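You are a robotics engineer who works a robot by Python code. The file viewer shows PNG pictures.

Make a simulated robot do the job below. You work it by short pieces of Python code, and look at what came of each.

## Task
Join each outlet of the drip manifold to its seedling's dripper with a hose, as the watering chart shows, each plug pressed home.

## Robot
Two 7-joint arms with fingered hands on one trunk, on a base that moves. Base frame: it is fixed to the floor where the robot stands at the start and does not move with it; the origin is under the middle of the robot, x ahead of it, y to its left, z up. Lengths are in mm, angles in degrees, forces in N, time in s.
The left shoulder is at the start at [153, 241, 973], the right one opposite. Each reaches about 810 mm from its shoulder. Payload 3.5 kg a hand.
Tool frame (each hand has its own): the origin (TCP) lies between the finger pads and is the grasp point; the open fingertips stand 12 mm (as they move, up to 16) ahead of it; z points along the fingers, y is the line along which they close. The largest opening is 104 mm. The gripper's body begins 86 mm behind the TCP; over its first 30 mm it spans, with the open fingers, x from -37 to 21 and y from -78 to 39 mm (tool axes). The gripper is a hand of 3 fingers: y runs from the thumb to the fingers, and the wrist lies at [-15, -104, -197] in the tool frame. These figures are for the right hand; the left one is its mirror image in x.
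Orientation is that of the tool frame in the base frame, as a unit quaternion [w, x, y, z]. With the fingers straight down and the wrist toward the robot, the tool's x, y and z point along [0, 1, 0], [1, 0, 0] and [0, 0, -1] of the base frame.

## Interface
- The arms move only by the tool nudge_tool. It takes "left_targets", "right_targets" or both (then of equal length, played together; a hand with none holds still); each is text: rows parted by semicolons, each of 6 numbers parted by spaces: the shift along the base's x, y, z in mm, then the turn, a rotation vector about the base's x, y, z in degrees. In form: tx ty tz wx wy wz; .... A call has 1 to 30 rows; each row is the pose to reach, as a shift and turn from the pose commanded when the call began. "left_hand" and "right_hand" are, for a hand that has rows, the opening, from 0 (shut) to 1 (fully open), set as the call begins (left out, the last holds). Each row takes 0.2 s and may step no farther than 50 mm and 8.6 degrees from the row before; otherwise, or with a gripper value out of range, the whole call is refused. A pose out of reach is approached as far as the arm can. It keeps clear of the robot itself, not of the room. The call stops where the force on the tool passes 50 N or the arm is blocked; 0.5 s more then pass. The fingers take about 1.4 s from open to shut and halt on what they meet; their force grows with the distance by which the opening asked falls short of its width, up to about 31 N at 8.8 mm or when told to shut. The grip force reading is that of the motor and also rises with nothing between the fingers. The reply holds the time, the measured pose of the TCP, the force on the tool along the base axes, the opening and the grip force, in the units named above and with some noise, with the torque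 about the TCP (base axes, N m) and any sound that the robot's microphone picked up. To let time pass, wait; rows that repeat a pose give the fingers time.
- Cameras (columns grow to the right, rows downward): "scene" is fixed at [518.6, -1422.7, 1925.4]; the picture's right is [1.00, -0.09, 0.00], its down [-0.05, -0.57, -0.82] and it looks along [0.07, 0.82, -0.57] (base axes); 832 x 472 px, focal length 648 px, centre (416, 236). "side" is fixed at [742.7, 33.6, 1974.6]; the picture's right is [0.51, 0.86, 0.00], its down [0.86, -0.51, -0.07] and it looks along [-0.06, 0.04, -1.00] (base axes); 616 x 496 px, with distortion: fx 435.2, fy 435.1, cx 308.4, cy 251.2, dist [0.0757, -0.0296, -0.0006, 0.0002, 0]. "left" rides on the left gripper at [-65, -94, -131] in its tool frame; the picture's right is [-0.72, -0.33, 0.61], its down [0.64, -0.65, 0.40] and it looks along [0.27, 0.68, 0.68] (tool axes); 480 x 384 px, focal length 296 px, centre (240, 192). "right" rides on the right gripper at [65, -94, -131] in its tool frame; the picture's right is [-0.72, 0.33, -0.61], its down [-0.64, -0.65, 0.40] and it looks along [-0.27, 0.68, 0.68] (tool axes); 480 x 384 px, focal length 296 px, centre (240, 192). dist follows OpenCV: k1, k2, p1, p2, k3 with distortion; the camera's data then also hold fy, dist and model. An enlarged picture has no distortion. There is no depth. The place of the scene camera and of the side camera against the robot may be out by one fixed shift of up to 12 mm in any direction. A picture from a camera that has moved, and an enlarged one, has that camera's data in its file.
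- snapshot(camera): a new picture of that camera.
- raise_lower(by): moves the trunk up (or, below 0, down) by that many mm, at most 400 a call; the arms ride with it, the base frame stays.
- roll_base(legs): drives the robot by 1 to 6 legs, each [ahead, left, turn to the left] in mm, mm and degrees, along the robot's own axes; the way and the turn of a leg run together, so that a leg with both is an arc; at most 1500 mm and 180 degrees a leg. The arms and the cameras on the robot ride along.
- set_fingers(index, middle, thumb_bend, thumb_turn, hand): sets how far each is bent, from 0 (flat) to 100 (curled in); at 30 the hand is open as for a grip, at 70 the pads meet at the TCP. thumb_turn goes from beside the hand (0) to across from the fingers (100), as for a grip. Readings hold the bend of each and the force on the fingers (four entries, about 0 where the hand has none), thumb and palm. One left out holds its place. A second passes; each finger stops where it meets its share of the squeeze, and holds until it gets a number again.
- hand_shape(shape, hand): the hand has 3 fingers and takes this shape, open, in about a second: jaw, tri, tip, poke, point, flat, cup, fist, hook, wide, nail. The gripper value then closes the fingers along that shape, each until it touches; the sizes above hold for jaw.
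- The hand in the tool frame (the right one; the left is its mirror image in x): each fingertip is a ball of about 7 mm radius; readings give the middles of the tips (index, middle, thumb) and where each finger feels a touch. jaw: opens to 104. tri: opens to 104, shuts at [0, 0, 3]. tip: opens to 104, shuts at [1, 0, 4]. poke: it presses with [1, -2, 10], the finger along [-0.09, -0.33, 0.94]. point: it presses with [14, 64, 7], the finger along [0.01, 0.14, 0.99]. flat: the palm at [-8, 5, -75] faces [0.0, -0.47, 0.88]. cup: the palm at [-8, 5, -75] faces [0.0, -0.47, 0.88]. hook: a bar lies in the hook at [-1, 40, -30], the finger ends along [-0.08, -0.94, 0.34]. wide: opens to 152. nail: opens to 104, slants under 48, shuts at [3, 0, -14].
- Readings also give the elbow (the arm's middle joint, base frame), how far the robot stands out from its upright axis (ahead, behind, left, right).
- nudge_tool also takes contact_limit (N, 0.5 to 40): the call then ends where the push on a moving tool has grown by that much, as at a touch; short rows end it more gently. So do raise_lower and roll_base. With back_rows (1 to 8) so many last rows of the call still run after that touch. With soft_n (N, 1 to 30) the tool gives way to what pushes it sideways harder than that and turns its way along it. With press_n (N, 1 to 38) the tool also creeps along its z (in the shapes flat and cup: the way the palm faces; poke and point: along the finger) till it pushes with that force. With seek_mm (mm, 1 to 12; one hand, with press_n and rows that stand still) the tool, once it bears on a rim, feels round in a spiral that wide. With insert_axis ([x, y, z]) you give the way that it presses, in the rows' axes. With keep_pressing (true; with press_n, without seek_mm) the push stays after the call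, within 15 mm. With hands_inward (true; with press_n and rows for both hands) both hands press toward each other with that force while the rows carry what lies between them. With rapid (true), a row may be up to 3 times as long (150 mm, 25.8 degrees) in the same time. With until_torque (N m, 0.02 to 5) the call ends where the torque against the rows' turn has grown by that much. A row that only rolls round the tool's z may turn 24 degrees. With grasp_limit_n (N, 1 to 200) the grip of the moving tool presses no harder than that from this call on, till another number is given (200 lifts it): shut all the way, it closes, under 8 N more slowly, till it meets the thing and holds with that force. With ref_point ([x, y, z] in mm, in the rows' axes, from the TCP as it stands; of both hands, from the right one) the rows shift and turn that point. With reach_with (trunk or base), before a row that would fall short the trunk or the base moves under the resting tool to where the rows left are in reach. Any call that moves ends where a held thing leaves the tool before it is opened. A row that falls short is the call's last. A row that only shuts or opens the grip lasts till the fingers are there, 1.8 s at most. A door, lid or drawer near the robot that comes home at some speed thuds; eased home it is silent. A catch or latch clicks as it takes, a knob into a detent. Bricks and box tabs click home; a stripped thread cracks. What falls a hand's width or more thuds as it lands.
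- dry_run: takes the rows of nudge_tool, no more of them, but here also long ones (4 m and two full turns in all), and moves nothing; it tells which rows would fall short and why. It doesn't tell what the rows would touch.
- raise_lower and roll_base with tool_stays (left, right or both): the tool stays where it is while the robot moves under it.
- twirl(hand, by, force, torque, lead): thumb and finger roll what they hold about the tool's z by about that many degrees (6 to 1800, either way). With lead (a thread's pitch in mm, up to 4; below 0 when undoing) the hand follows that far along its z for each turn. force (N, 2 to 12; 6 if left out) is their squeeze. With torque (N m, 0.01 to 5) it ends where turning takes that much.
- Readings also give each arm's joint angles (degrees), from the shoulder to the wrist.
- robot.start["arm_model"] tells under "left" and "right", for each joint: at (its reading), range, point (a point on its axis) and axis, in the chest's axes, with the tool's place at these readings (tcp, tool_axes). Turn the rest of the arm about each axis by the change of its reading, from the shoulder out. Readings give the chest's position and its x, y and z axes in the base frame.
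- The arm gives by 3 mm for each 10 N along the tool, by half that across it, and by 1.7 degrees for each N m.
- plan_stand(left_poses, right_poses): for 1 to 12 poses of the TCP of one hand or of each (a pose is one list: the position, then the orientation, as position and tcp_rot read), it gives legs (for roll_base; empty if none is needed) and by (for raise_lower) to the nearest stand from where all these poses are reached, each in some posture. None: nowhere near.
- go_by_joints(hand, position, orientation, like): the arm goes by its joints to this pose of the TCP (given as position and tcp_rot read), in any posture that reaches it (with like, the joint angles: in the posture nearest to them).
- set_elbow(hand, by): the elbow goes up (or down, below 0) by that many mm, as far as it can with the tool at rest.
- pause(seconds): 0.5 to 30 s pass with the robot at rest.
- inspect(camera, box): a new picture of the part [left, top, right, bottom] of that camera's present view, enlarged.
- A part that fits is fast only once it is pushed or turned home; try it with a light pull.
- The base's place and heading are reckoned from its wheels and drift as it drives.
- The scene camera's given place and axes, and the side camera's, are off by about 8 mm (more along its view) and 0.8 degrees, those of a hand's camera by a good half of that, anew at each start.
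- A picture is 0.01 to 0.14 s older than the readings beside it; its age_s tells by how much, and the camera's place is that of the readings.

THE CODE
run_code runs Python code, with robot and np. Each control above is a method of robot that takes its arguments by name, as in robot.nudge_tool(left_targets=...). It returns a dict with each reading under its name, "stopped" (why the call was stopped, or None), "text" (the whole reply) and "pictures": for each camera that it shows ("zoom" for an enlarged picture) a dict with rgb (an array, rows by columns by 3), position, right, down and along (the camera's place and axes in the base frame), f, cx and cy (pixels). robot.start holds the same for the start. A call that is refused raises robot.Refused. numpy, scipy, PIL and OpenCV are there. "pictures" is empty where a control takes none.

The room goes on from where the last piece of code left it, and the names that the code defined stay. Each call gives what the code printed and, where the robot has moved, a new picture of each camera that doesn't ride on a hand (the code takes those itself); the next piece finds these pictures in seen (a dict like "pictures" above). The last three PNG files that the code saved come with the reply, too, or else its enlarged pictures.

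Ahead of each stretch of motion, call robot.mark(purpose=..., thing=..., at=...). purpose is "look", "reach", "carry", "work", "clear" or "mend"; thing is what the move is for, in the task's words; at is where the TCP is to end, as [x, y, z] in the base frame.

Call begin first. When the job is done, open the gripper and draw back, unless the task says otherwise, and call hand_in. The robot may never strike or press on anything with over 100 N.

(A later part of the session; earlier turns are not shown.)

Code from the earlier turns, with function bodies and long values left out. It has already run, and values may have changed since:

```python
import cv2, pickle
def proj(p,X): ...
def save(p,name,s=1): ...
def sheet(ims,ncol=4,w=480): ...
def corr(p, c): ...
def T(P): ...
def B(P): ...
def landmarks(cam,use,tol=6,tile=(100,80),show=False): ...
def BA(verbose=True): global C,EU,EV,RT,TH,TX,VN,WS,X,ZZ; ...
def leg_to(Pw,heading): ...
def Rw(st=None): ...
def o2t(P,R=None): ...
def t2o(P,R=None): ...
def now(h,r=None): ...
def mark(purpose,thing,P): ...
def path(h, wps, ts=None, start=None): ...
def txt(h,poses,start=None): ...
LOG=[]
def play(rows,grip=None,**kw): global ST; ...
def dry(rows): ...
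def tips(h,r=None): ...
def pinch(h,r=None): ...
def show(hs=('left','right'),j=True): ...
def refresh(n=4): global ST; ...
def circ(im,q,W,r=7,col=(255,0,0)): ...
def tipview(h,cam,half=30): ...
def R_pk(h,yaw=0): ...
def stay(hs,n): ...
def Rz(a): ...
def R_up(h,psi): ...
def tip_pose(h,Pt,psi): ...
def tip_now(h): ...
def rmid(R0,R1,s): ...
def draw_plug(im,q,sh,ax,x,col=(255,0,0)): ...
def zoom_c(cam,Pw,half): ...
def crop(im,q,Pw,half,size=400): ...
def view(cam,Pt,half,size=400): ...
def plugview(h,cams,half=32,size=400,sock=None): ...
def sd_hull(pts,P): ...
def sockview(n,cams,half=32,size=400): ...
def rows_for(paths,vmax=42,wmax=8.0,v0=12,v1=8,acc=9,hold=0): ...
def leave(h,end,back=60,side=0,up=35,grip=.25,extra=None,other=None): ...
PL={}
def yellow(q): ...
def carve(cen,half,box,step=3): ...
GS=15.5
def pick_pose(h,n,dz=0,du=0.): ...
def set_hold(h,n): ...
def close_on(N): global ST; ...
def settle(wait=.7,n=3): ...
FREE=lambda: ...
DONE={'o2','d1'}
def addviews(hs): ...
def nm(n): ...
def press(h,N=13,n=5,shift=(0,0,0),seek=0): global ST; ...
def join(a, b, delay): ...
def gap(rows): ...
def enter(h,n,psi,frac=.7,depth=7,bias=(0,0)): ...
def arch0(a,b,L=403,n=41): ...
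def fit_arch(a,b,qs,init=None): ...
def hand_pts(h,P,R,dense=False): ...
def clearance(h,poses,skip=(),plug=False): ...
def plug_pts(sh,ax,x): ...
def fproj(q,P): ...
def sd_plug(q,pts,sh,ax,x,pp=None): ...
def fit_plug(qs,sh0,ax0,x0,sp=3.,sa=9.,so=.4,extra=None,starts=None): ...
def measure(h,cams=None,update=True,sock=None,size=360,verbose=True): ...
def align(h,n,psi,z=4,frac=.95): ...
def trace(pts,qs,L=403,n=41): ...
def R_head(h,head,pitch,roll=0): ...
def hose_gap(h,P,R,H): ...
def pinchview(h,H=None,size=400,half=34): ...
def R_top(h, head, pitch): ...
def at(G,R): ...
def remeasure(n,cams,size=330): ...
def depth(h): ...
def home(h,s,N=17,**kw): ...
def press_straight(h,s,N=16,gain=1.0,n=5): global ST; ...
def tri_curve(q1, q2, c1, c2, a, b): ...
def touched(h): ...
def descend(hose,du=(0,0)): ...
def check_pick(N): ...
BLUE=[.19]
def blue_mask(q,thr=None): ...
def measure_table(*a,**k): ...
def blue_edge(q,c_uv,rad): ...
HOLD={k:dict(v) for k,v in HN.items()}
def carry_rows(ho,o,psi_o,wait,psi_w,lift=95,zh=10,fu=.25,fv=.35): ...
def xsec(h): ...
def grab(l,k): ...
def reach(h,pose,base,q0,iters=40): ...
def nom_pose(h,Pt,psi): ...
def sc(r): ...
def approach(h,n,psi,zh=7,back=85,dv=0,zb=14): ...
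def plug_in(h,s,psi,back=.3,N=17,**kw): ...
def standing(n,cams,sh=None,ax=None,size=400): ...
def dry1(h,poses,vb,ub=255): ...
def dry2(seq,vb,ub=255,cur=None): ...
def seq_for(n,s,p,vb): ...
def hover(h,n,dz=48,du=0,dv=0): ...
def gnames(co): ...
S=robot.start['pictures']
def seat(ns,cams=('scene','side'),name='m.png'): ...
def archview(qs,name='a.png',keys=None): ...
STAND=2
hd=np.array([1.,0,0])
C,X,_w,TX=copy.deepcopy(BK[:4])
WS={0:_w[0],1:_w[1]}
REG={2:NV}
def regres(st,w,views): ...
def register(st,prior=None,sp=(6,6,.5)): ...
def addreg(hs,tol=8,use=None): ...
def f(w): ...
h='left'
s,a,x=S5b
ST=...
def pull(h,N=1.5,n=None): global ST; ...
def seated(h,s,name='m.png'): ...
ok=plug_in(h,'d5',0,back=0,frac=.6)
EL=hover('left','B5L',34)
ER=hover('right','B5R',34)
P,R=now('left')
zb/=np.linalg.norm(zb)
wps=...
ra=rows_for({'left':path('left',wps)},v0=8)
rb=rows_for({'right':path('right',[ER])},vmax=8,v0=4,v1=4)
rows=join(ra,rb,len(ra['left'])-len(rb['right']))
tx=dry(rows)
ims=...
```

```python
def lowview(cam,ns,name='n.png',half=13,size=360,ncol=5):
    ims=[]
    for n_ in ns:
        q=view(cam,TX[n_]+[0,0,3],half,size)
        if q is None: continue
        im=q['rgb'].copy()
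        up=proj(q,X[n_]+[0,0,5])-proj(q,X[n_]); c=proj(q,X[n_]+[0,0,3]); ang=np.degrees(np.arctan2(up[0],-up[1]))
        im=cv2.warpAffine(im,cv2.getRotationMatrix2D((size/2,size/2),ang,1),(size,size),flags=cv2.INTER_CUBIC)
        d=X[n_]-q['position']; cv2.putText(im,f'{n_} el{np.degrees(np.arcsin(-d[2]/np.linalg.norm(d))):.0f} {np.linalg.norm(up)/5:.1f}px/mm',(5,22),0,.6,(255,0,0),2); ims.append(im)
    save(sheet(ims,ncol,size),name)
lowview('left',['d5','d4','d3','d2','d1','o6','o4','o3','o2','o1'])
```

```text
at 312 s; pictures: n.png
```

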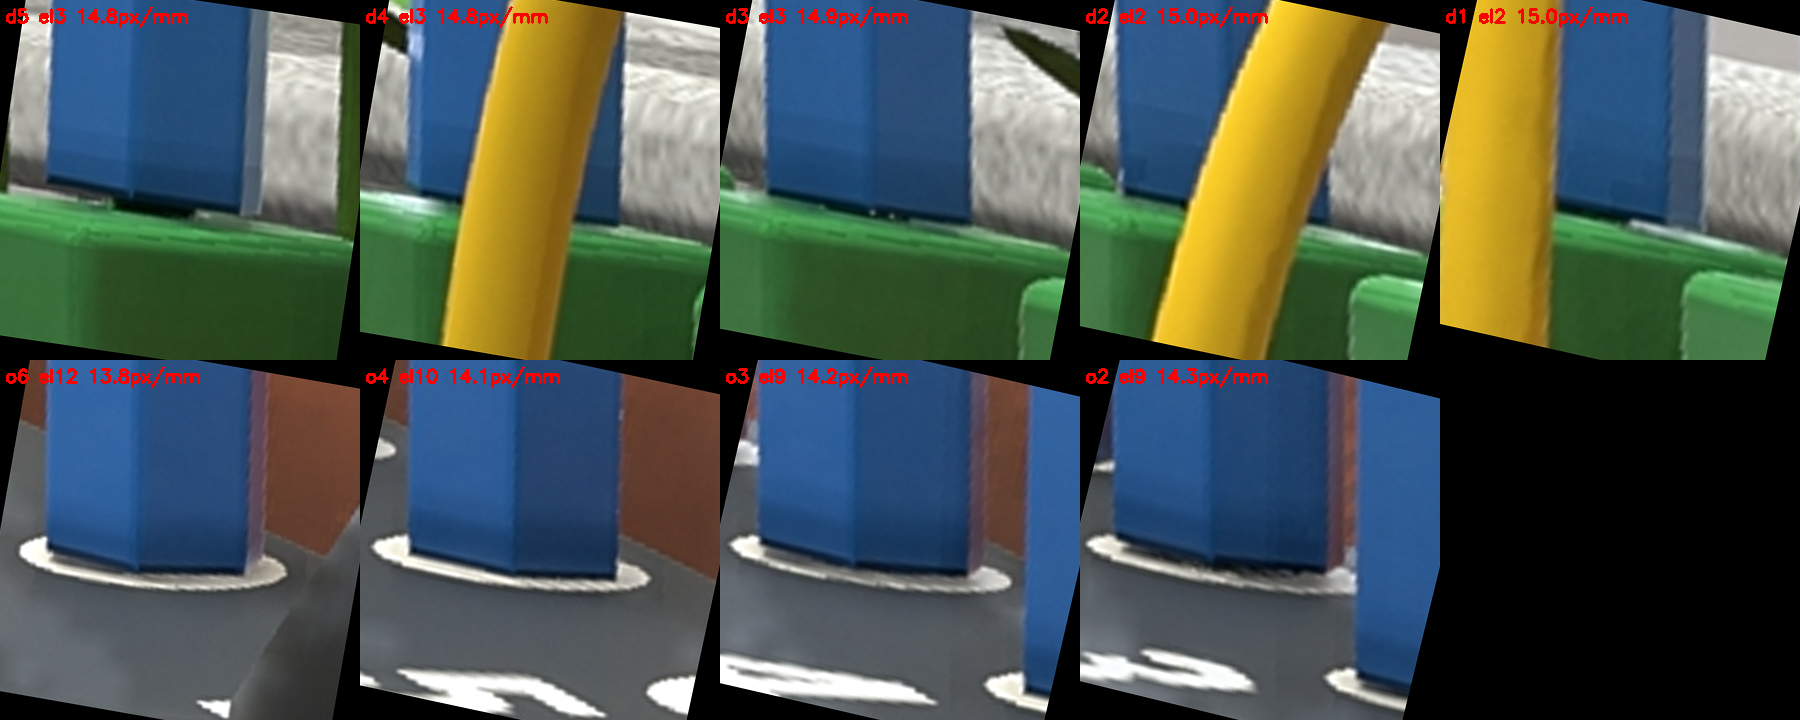

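```python
PL['B5L']=(PL['B5L'][0],np.array([0,1.,0])); PL['B5R']=(PL['B5R'][0],np.array([0,-1.,0])); print(PL['B5L'],PL['B5R'])
cs=corr(S['scene'],C['scene']); cd=corr(S['side'],C['side'])
qs=[view('scene',[790,-450,880],300,800),view('side',[790,-450,880],300,800)]
ims=[]
CH=np.array([[770,-240,802],[770,-660,802],[912,-660,1065],[912,-240,1065]],float)
for q in qs:
    im=q['rgb'].copy(); cv2.polylines(im,[proj(q,B(CH)).astype(np.int32)],True,(255,0,0),1); ims.append(im)
save(sheet(ims,2,800),'a.png')
def chart_gap(h,poses):
    n=np.array([-(1065-802),0,912-770.]); n/=np.linalg.norm(n); best=(999,)
    for i,(P,R) in enumerate(poses):
        for k,p,r in hand_pts(h,P,R,True):
            e=np.array([142,0,263.])/298.9; s=np.clip((p-CH[0])@e,0,298.9); c=CH[0]+s*e; c[1]=np.clip(p[1],-660,-240)
            d=np.linalg.norm(p-c)*(1 if (p-CH[0])@n>0 or c[1]!=p[1] else -1)-r
            if d<best[0]: best=(round(d),k,i)
    return best
print(chart_gap('right',[pick_pose('right','B5R',0,1)]),chart_gap('left',[pick_pose('left','B5L',0,1.5)]),clearance('left',[pick_pose('left','B5L',0,1.5)]))
```

```text
(array([ 725.5, -173.3,  809.1]), array([0., 1., 0.])) (array([ 723. , -629. ,  808.3]), array([ 0., -1.,  0.]))
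(27, 'index', 0) (37, 'index', 0) {}
at 312 s; pictures: a.png
```

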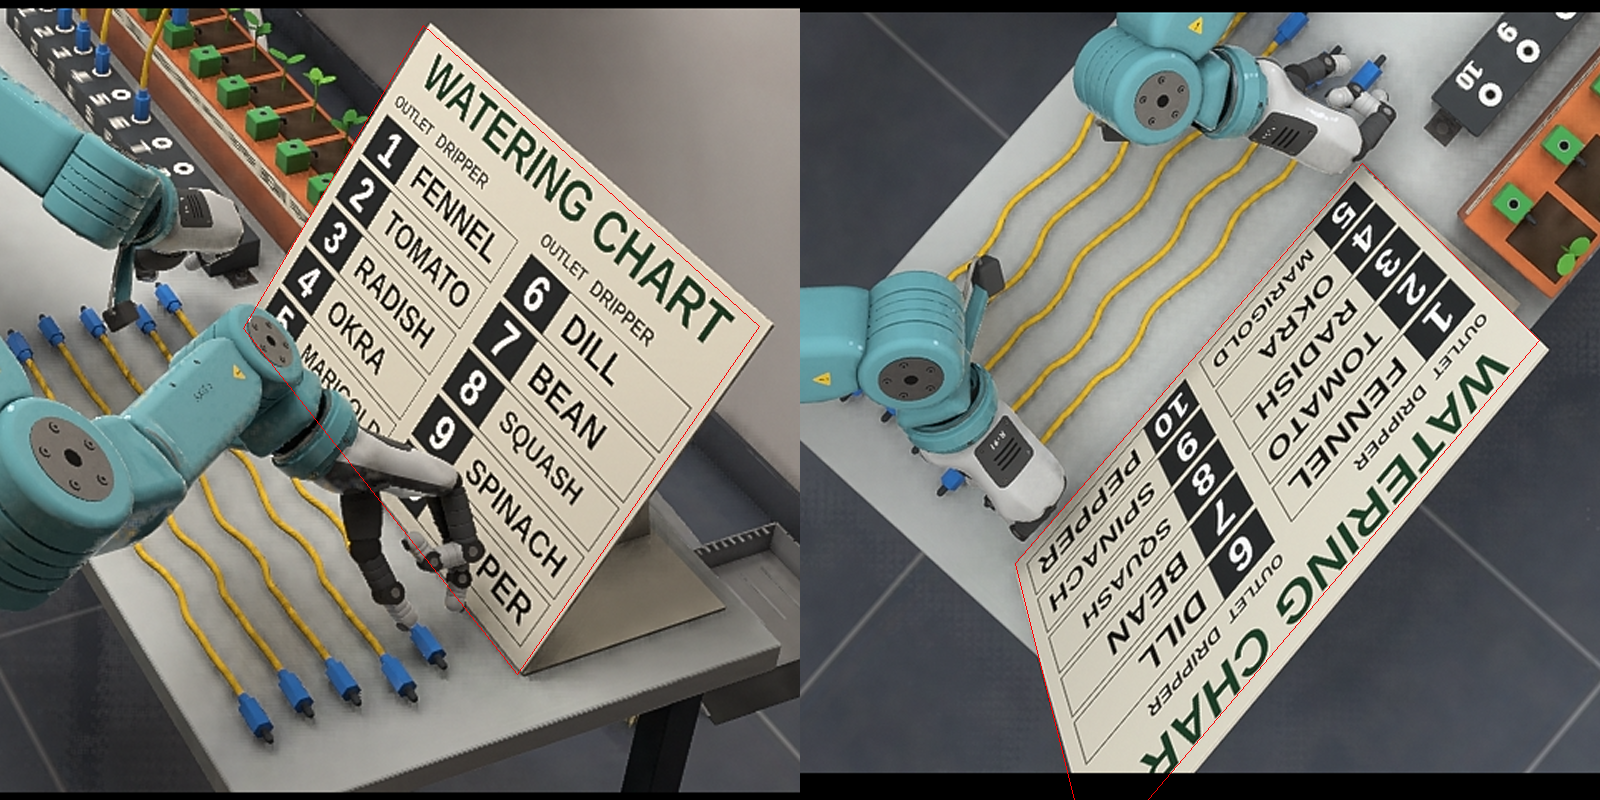

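```python
def descend(hose,du=(0,0),dz=(0,0),grip=None):
    N={'left':hose+'L','right':hose+'R'}; D=dict(zip(N,du)); Z=dict(zip(N,dz))
    rows=rows_for({h:path(h,[pick_pose(h,N[h],16,D[h]),pick_pose(h,N[h],Z[h],D[h])]) for h in N},vmax=30,v0=14,v1=2,acc=5)
    mark('reach','both plugs of the next hose',rows['right'][-1][0])
    play(rows,grip=grip); settle(.5); show()
    for h in N: print(h,ST[h+'_finger forces'],ST.get(h+'_touch'),'pinch-plug',pinch(h)-(PL[N[h]][0]-GS*PL[N[h]][1]))
    return N
N=descend('B5',du=(1.5,1),dz=(-.3,-.8))
ims=pinchview('left')[0]+pinchview('right')[0]; save(sheet(ims,3,400),'m.png')
```

```text
t 313.0 stopped None {}
  l pinch [ 726.8 -189.   809.4] F [ 0.1 -0.3  2.7] w 25.2 g 0.0 tips [[0.6, 19.4, 4.1], [0.9, -20.0, 3.1]] q [52, -15, -84, 58, -3, -99, 60]
  r pinch [ 723.5 -613.2  809.1] F [-0.6  1.8  4.9] w 21.0 g 0.2 tips [[-1.0, 19.3, 4.4], [-1.2, -20.2, 3.3]] q [29, 60, -55, 104, 1, -68, 47]
left [0.1, 0.1, 0.0, 0.0, 2.6, 0.0] [None, None, [-3.1, -23.2, 11.5]] pinch-plug [ 1.3 -0.2  0.3]
right [0.0, 0.0, 0.0, 0.0, 4.3, 0.1] [None, None, [1.7, -24.2, 11.9]] pinch-plug [0.5 0.3 0.8]
at 313 s; pictures: scene, side, m.png
```

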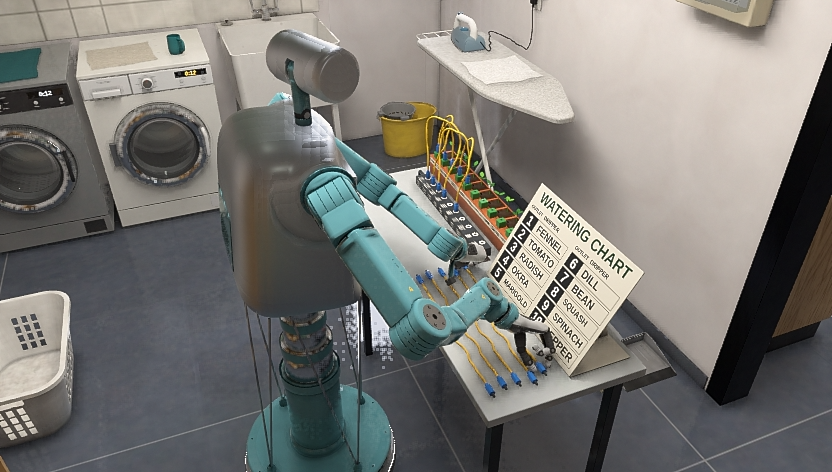

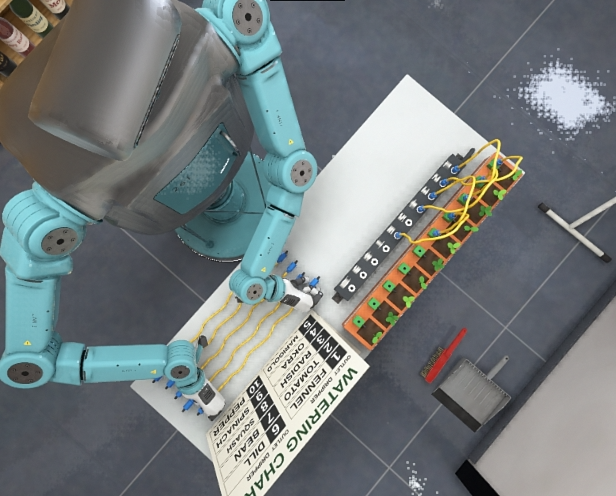

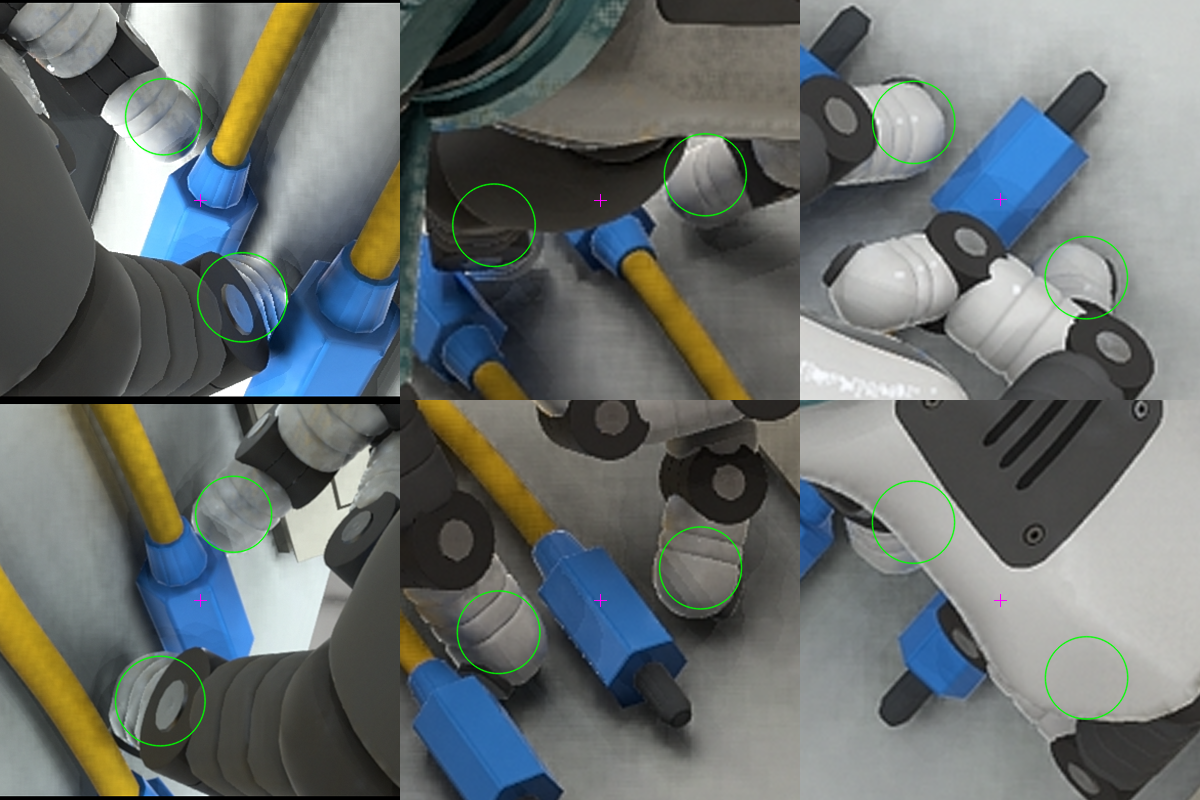

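```python
def close_on(N,dz=-.6):
    global ST
    r=f'0 0 {dz} 0 0 0'
    ST=robot.nudge_tool(left_targets=r,right_targets=r,left_hand=0,right_hand=0); LOG.append(ST['text'])
    if min(ST['left_gripper_force'],ST['right_gripper_force'])<10:
        r='0 0 0 0 0 0'; ST=robot.nudge_tool(left_targets=r,right_targets=r,left_hand=0,right_hand=0); LOG.append(ST['text'])
    settle(.2); show(j=False)
    for h in N: set_hold(h,N[h])
def check_grips():
    BLUE[0]=.33; ims=[]
    try:
        for h in ('left','right'):
            k=dict(HOLD[h]); ims+=measure(h,size=400); depth(h); xsec(h)
    finally: BLUE[0]=.19
    save(sheet(ims,3,400),'m.png')
close_on(N); H0={h_:dict(HOLD[h_]) for h_ in HOLD}; check_grips()
```

```text
t 314.5 stopped None {}
  l pinch [ 727.  -190.2  808.3] F [0.8 0.6 5. ] w 6.3 g 31.2 tips [[-1.5, 9.8, 4.3], [1.2, -12.3, 1.8]]
  r pinch [ 724.5 -613.7  808.3] F [-0.1  0.   4.2] w 5.6 g 30.5 tips [[0.7, 9.9, 3.5], [-1.4, -12.4, 3.7]]
left grip from shoulder 16.6 off axis [ 2.4  0.  -1. ] w 6.3 forces [33.2, 0.0, 0.0, 0.0, 30.3, 0.1]
right grip from shoulder 15.3 off axis [ 2.   0.  -0.1] w 5.6 forces [32.4, 0.1, 0.1, 0.0, 30.9, 0.0]
  cost 102 rivals [(9, 4.0), (11, 5.4)]
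left views 3 shift [-2.6  0.   0.3] sd [0.3 0.4 0.4 1.1 0.9 2.1] offs [-0.2 -1.1 -0.9 -0.1 -0.5 -0.3] tip [ 725.6 -162.3  807.3] axis deg [ 0.8 57.2]
left grip: from shoulder 16.7 plug ahead of tips -0.2 w 6.3
index [  2.2  12.8 -17.2] touch [  2.3  11.4 -16.3] thumb [ -1.6  -9.2 -16.5] touch [ -0.9  -4.4 -16.1] hex x dir deg from ahead 23.014157239388624
  cost 59 rivals []
right views 3 shift [-1.5 -0.6 -0.6] sd [0.3 0.3 0.4 0.7 0.7 1.2] offs [-0.1  0.7  0.1 -0.2  0.6  0.1] tip [ 722.4 -640.6  808.8] axis deg [ -2.4 -57.2]
right grip: from shoulder 16.2 plug ahead of tips 0.9 w 5.6
index [  0.1  12.1 -17.5] touch [  1.2   9.4 -16.4] thumb [ -1.6 -10.1 -14.4] touch [ -2.1  -5.6 -15.7] hex x dir deg from ahead 23.51241168876578
at 314 s; pictures: scene, side, m.png
```

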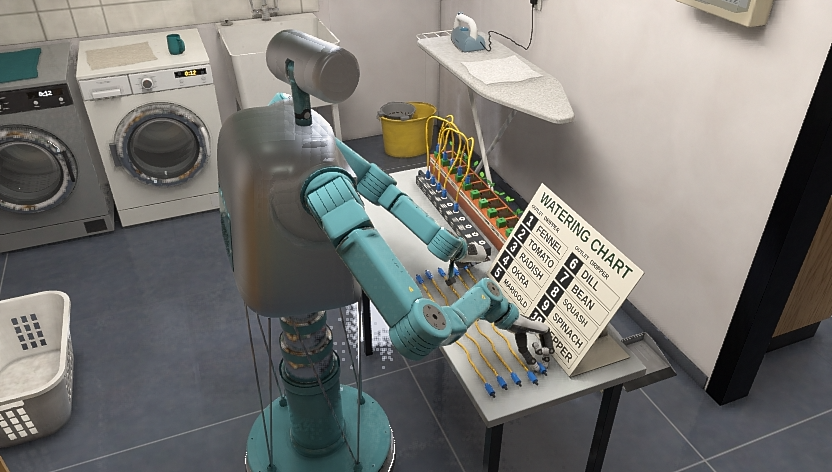

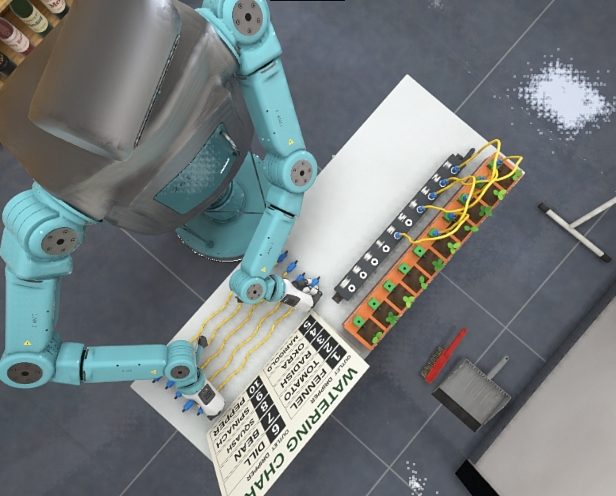

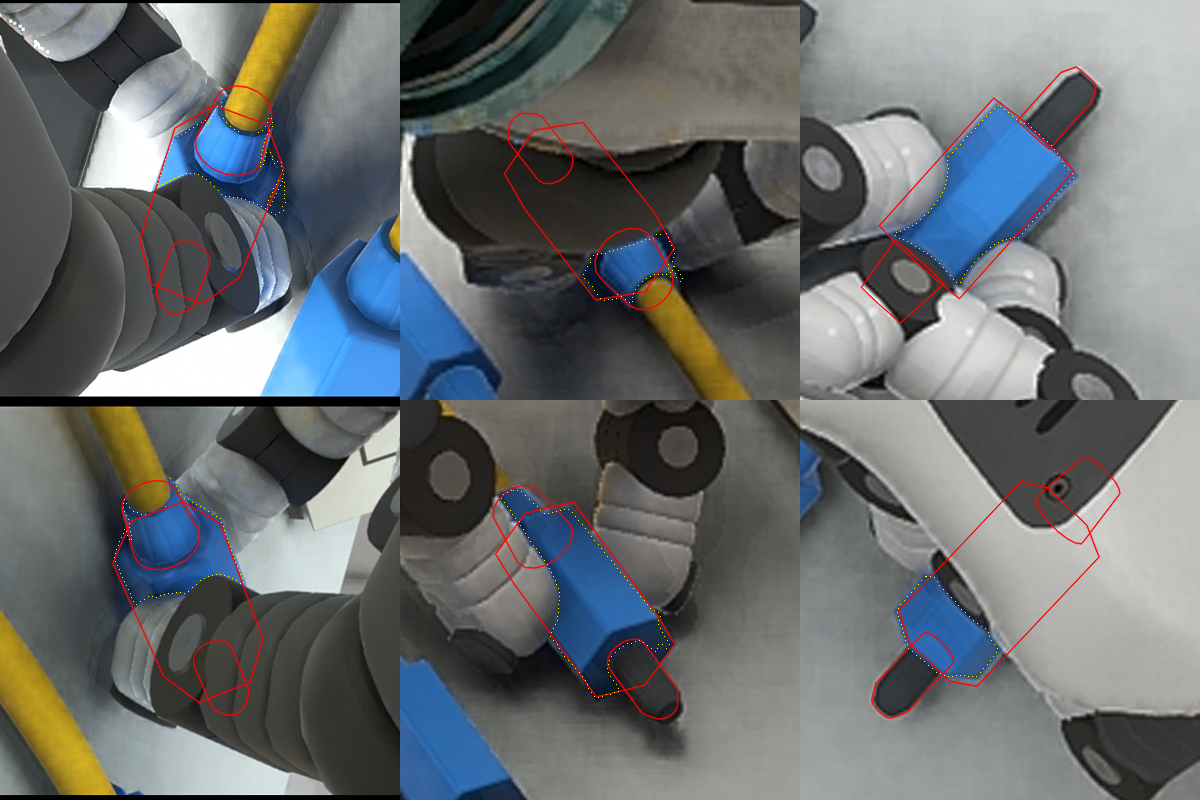

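```python
def go(rows,purpose,thing,at,grip=None,mingap=20,**kw):
    tx=dry(rows)
    g=min(gap(rows)) if len(rows)==2 else 999
    if 'every row' not in tx or g<mingap: print('NOT RUN',g,tx[:400]); return False
    mark(purpose,thing,at); play(rows,grip=grip,**kw); settle(); show(); return True
rows=carry_rows('right','o10',42,[748,80,905],35,zh=10,fu=.05,fv=.42,lift=85)
print(clearance('left',rows['left'],plug=True),clearance('right',rows['right'],plug=True),gap(rows),chart_gap('right',rows['right']),chart_gap('left',rows['left']))
if chart_gap('right',rows['right'])[0]>15 and go(rows,'carry','hose to outlet 10',rows['right'][-1][0]):
    addreg(['left','right']); register(2,prior=WS[1].copy())
    ims=measure('right',sock='o10',size=400); depth('right'); ims+=measure('left',size=400); depth('left'); save(sheet(ims,3,400),'m.png')
```

```text
19 sep [416, 400, 368, 337, 308, 282, 257, 235, 227, 236]
{} {} [109, 105, 99, 90, 82, 77, 74, 72, 72, 74, 76, 80, 84, 88, 94, 100, 107, 116, 122] (33, 'index', 0) (41, 'index', 0)
t 319.4 stopped None {}
  l pinch [748.7  80.5 931.5] F [-0.1 -0.2 -1. ] w 7.3 g 13.8 tips [[-0.9, 10.8, 4.2], [-0.1, -13.8, 2.8]] q [17, 53, -41, 128, -12, -69, 138]
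  r pinch [ 807.  -131.2  865.9] F [ 0.4 -0.2 -1.2] w 6.8 g 13.9 tips [[0.7, 9.9, 3.5], [0.9, -14.1, 2.7]] q [24, -1, -51, 85, -46, -61, 134]
left [('d7', [-3.0, 1.3]), ('o7', [-2.7, 1.2]), ('o8', [-3.2, 1.1])]
right [('d10', [-1.7, 0.9]), ('d9', [-1.7, 1.0]), ('d8', [-2.0, 1.2]), ('o9', [-1.8, 1.5])]
W [1.  4.9 0.2] +- [0.4 0.3 0.1] [('l', 'B4L', [-1.9, 0.7]), ('l', 'B5L', [-2.0, 0.8]), ('l', 'B3L', [-2.2, 0.8]), ('r', 'B5R', [-0.4, -0.9]), ('r', 'B4R', [-0.5, -0.2]), ('l', 'o5', [2.2, 1.5]), ('l', 'd6', [2.5, 1.6]), ('l', 'd7', [-1.0, 1.4]), ('l', 'o7', [-0.8, 1.1]), ('l', 'o8', [-1.2, 1.0]), ('r', 'd10', [-0.8, 0.0]), ('r', 'd9', [-0.6, -0.1]), ('r', 'd8', [-0.4, -0.2]), ('r', 'o9', [-0.8, -0.3])]
  cost 23 rivals [(5, 1.4), (5, 1.4)]
right views 2 shift [0.5 1.2 2.1] sd [0.4 0.3 0.6 0.4 0.3 1.3] offs [0.1 0.1 0.1 0.1] tip [0.8 0.6 9.9] axis deg [2.7 1. ]
right grip: from shoulder 15.1 plug ahead of tips 1.2 w 6.8
  cost 42 rivals []
left views 3 shift [ 0.2 -0.4 -0.8] sd [0.3 0.4 0.5 0.3 1.1 1.3] offs [-0.1 -0.8  0.2  0.5 -0.4 -0.1] tip [747.   79.1 903. ] axis deg [-4.5  2.2]
left grip: from shoulder 17.4 plug ahead of tips -0.2 w 7.3
at 319 s; pictures: scene, side, m.png
```

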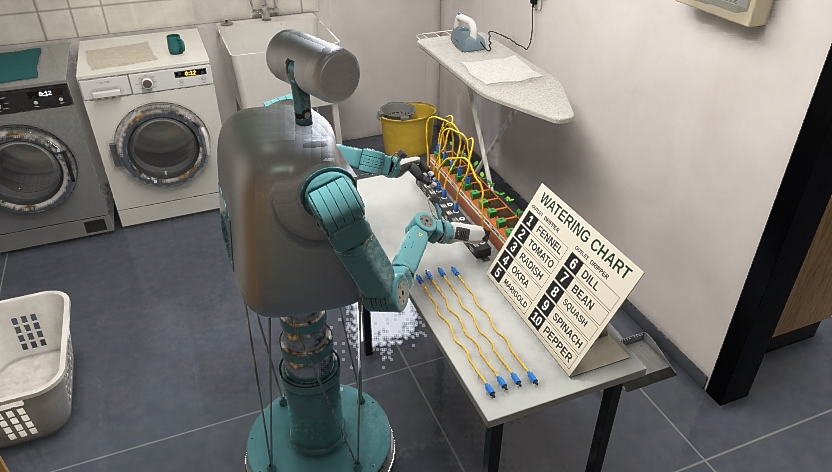

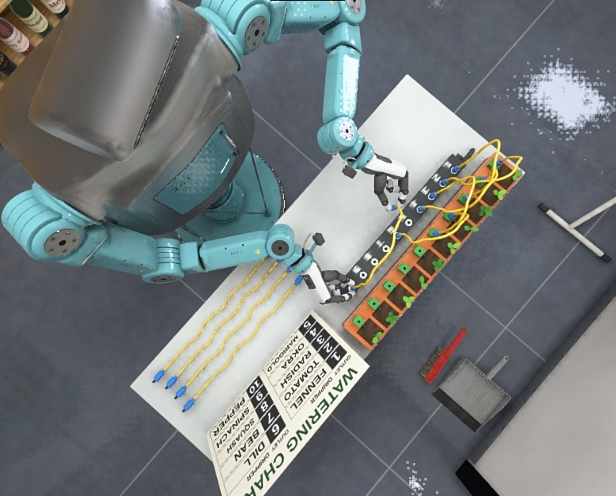

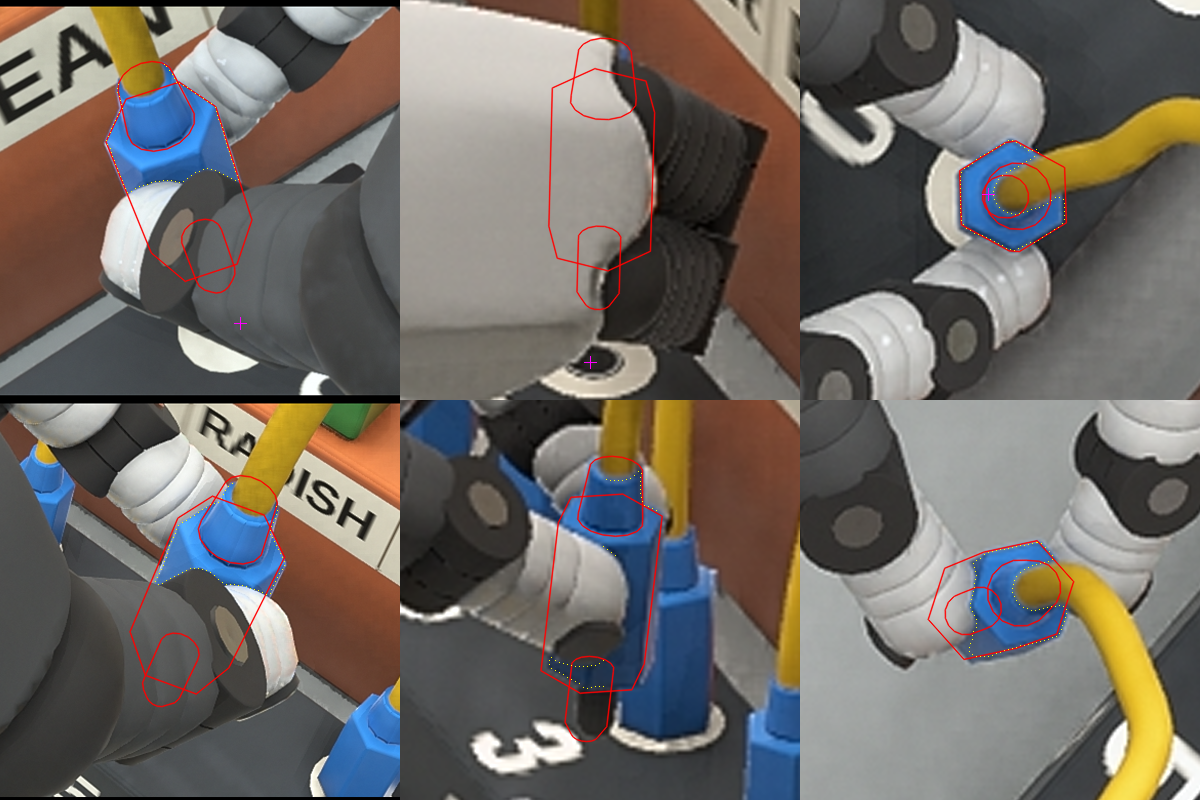

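```python
def reg_now(hs=('left','right'),tol=8):
    REG[STAND]=[]; addreg(hs,tol)
    if REG[STAND]: register(STAND,prior=WS[STAND].copy(),sp=(2,2,.12))
def push_in(h,s,psi,back=0,N=17,n=6,**kw):
    mark('work',f'press plug into {nm(s)}',TX[s]+[0,0,12])
    enter(h,s,psi,**kw); show((h,),False); d=tip_now(h)-TX[s]; print('tip',d,ST.get('heard'))
    if ST['stopped'] and d[2]>-4: print('NOT ENTERED'); return False
    z=now(h)[1][:,2].copy(); z[2]=0; z/=np.linalg.norm(z); F=T(ST[h+'_wrist_force']); F[2]=0
    press(h,N,n=n,shift=-z*back+np.clip(F*.15,-.6,.6)); print('tip',tip_now(h)-TX[s],'F',T(ST[h+'_wrist_force']),'z',now(h)[0][2])
    return 'snap' in str(ST.get('heard'))
REG[2]=REG[2][-2:]; register(2,prior=WS[2].copy(),sp=(2,2,.12))
ims=measure('right',sock='o10',size=400)
ok=push_in('right','o10',42); print(ok); seated('right','o10'); print(now('right')[0][2])
```

```text
W [ 2.1  5.3 -0.1] +- [0.3 0.3 0.1] [('l', 'd7', [-0.2, 1.2]), ('l', 'o7', [-0.2, 0.5]), ('l', 'o8', [-0.7, 0.5]), ('r', 'd10', [-0.4, -0.2]), ('r', 'd9', [-0.3, -0.4]), ('r', 'd8', [0.1, -0.8]), ('r', 'o9', [-0.8, -0.9])]
  cost 24 rivals [(2, 1.2), (16, 2.7)]
right views 2 shift [-0.3  0.1  0.3] sd [0.4 0.3 0.6 0.4 0.3 1.4] offs [0.  0.1 0.1 0.1] tip [ 0.9  0.5 10.2] axis deg [2.9 1.1]
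t 320.9 stopped None {}
  r pinch [ 808.3 -131.6  850.7] F [-0.6  0.4  3.5] w 7.4 g 26.4 tips [[4.1, 10.2, 4.2], [0.9, -13.4, 2.9]]
tip [-1.2  0.7 -6.3] None
press: None 322.4 heard snap
tip [  0.8   0.4 -12.7] F [-1.3 -2.2 13.9] z 844.2
True
  cost 28 rivals [(24, 7.8), (24, 7.8)]
right views 2 shift [0.4 0.  1.9] sd [0.4 0.3 0.6 0.5 0.3 1.2] offs [-0.3  0.1 -0.3  0.2] tip [ -0.4  -0.1 -10.1] axis deg [-1.9  1.4]
844.9223605114794
at 322 s; pictures: scene, side, m.png
```

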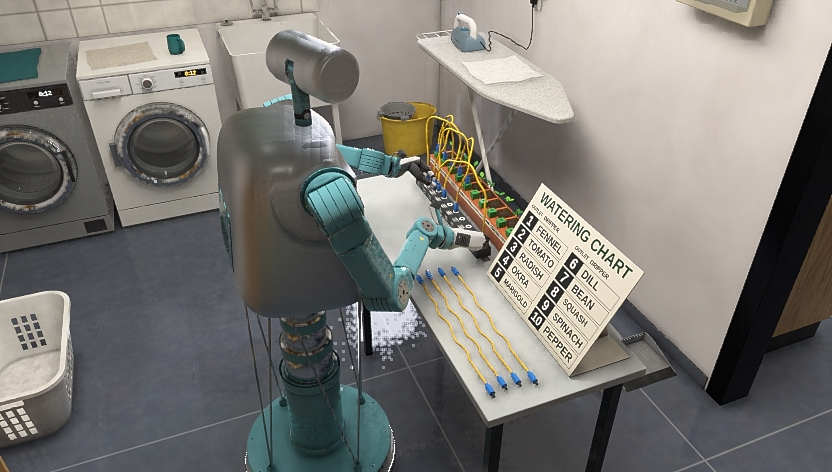

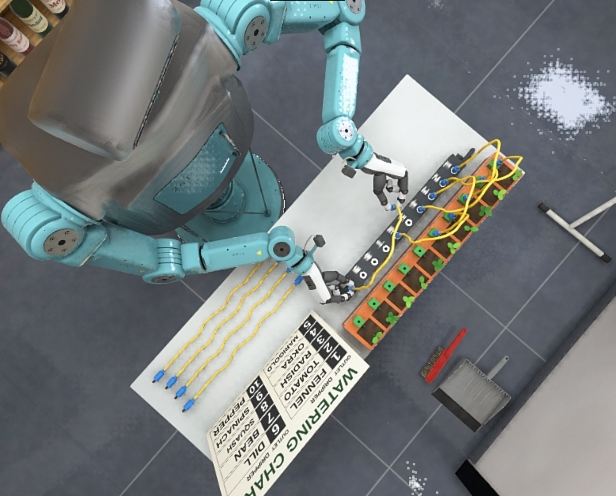

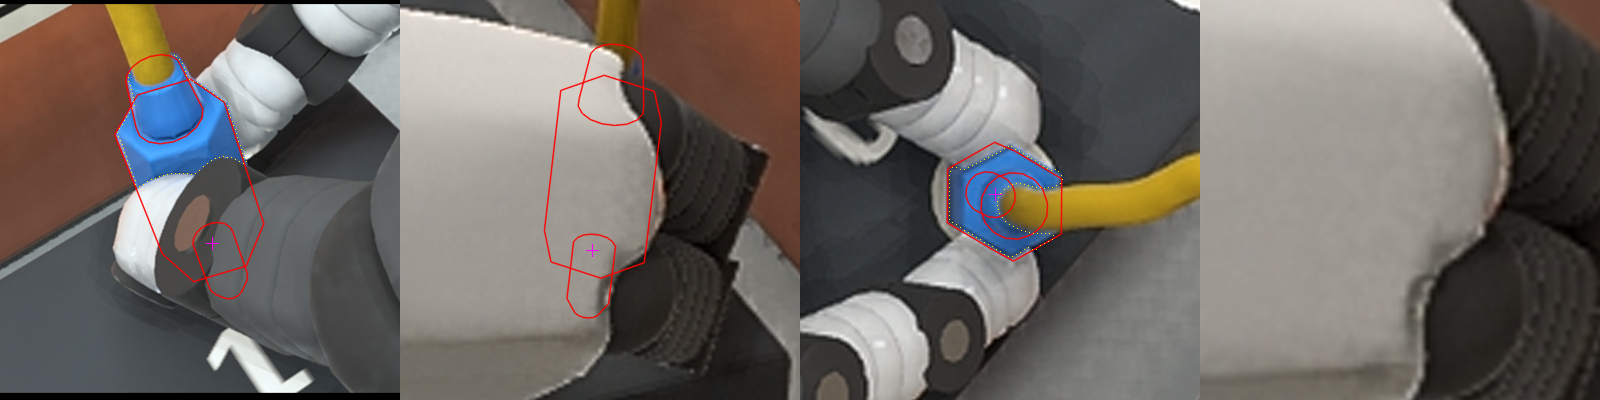

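```python
def pull2(h,s,dz=2.0):
    global ST
    P0=now(h)[0]; mark('work',f'light pull on the plug in {nm(s)}',P0+[0,0,dz])
    ST=robot.nudge_tool(**{h+'_targets':f'0 0 {dz*.6:.2f} 0 0 0; 0 0 {dz:.2f} 0 0 0; 0 0 {dz:.2f} 0 0 0'}); LOG.append(ST['text'])
    F=T(ST[h+'_wrist_force']); d=now(h)[0]-P0; print('pull: moved',d,'F',F,'mean',ST.get(h+'_mean force'),ST.get('heard'),ST['stopped']); return F[2]
F=pull2('right','o10',2.0)
```

```text
pull: moved [-0.2  0.8 -0.6] F [-0.4  0.2 12.3] mean None None None
at 323 s; pictures: scene, side
```

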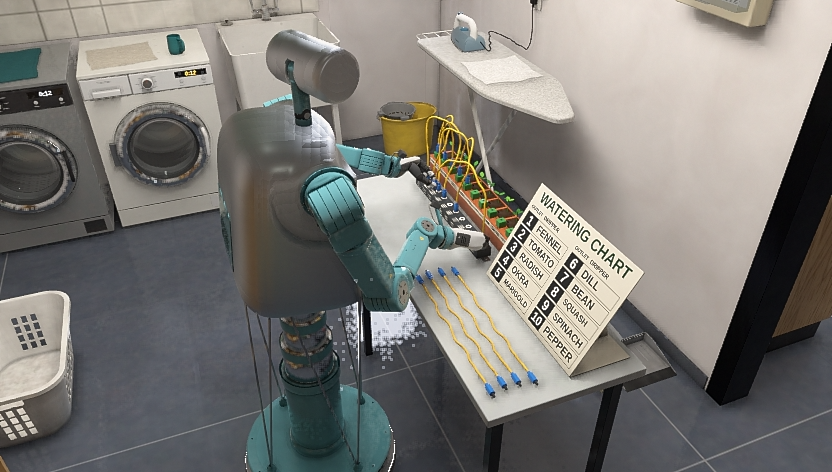

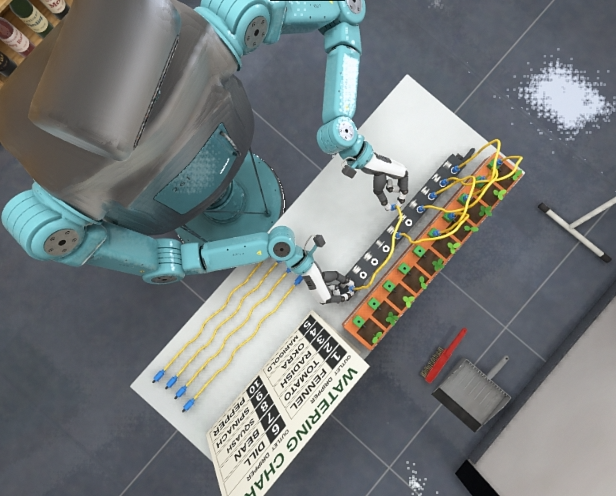

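```python
F=pull2('right','o10',5.5)
```

```text
pull: moved [0.  0.7 2.7] F [-0.4  0.8  5.7] mean None None None
at 324 s; pictures: scene, side
```

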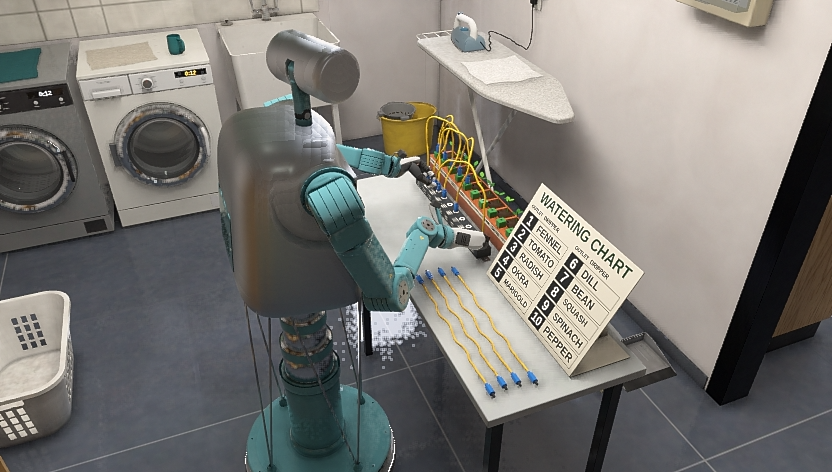

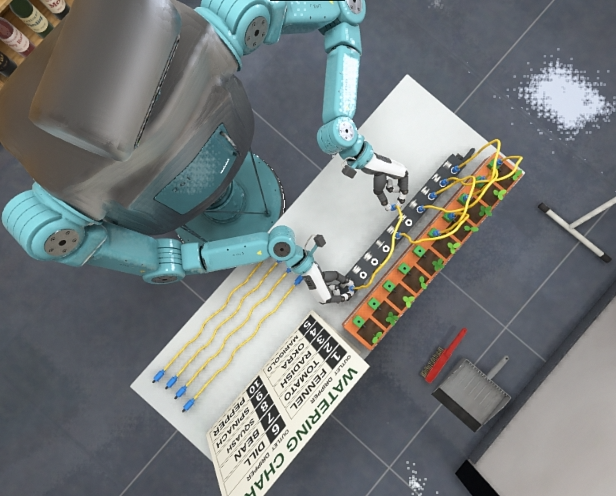

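```python
mark('work','light pull on the plug in outlet 10',now('right')[0]+[0,0,2])
ok=pull('right',2.0,4); print(ok, ST.get('right_mean force')); seated('right','o10')
```

```text
pull: moved [ 0.2 -0.1 -0.1] F [ 0.6  3.2 -2.8] None None
True [-0.05, 2.4, -1.42]
  cost 26 rivals [(1, 1.3), (15, 6.7)]
right views 2 shift [-1.2  0.6 -1.2] sd [0.4 0.3 0.6 0.5 0.3 1.3] offs [-0.3  0.1 -0.2  0.2] tip [-0.6  0.3 -8.9] axis deg [0.4 1.1]
at 325 s; pictures: scene, side, m.png
```

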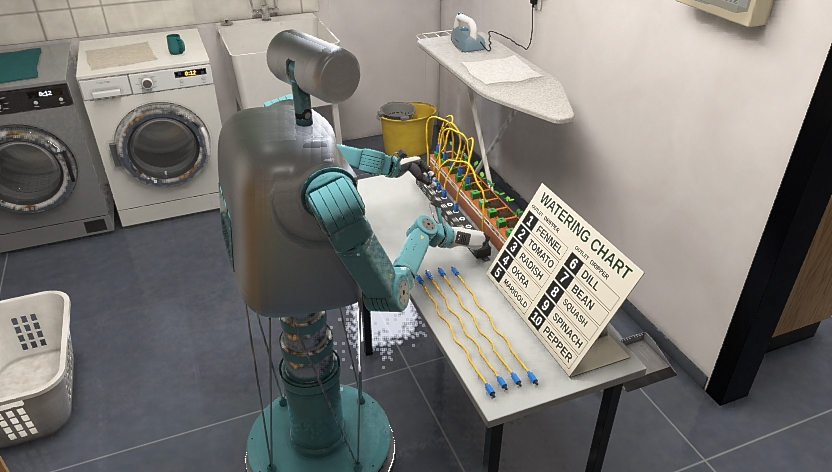

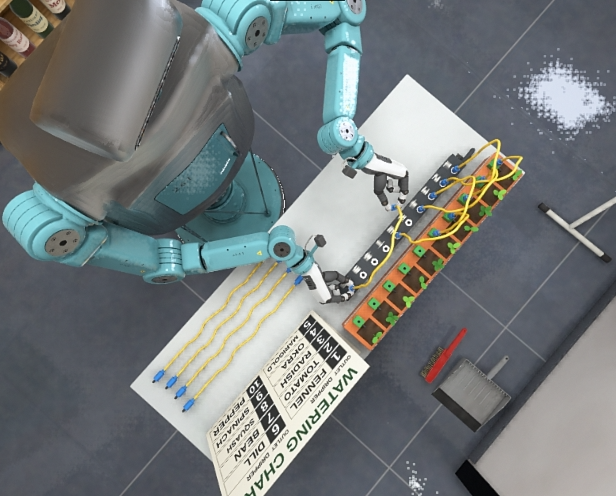

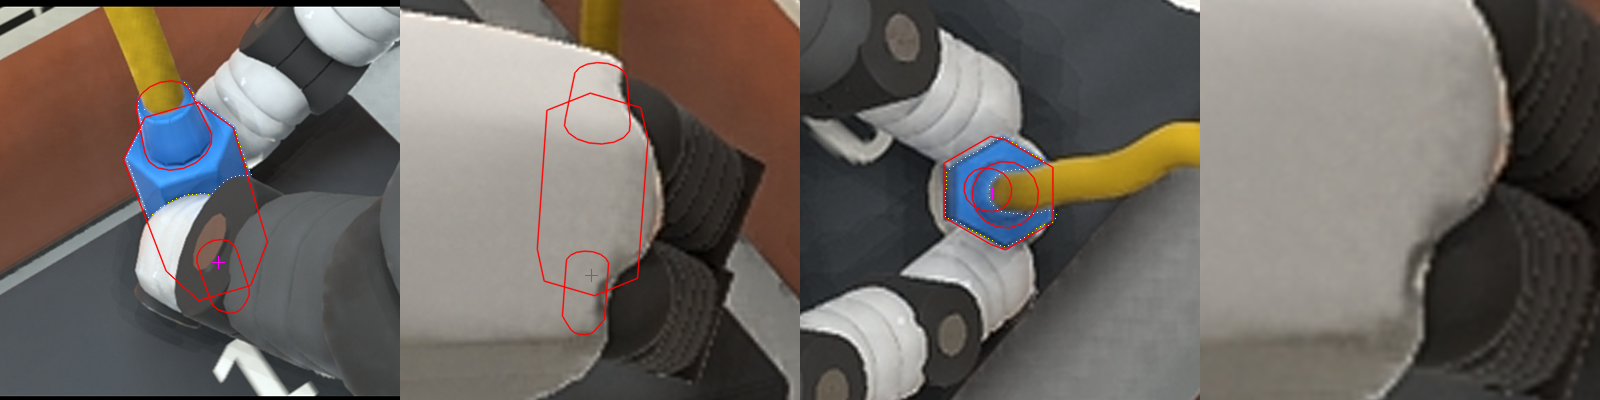

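```python
base,out=landmarks('right',[n_ for n_ in FREE() if n_!='o10'],tol=8); print([(n_,np.round(e_,1).tolist()) for n_,p_,uv_,e_ in out])
for i in range(2):
    r_,ims=standing('o10',['right','side'],sh=TX['o10']+[0,0,1])
pl=robot.snapshot(camera='left')['pictures']['left']; pr=robot.snapshot(camera='right')['pictures']['right']
save(np.hstack([pl['rgb'],pr['rgb']]),'h.png',2)
```

```text
[('d10', [0.1, -1.3]), ('d8', [1.2, -2.2]), ('o9', [0.1, -2.6]), ('o8', [0.8, -3.8])]
  cost 27 rivals [(16, 2.9), (16, 2.9)]
o10 views 2 shoulder [ 0.2 -0.3  2.2] tip [ 0.7 -0.2 -8.8] axis deg [2.7 0.3] hex dir 11.579716394861663 sd [0.4 0.3 0.6 0.4 0.4 1.5]
  cost 27 rivals [(17, 2.7)]
o10 views 2 shoulder [ 0.2 -0.1  2.1] tip [ 0.8 -0.  -8.9] axis deg [2.7 0.6] hex dir 11.745110524587723 sd [0.4 0.3 0.6 0.4 0.4 1.5]
at 325 s; pictures: h.png
```

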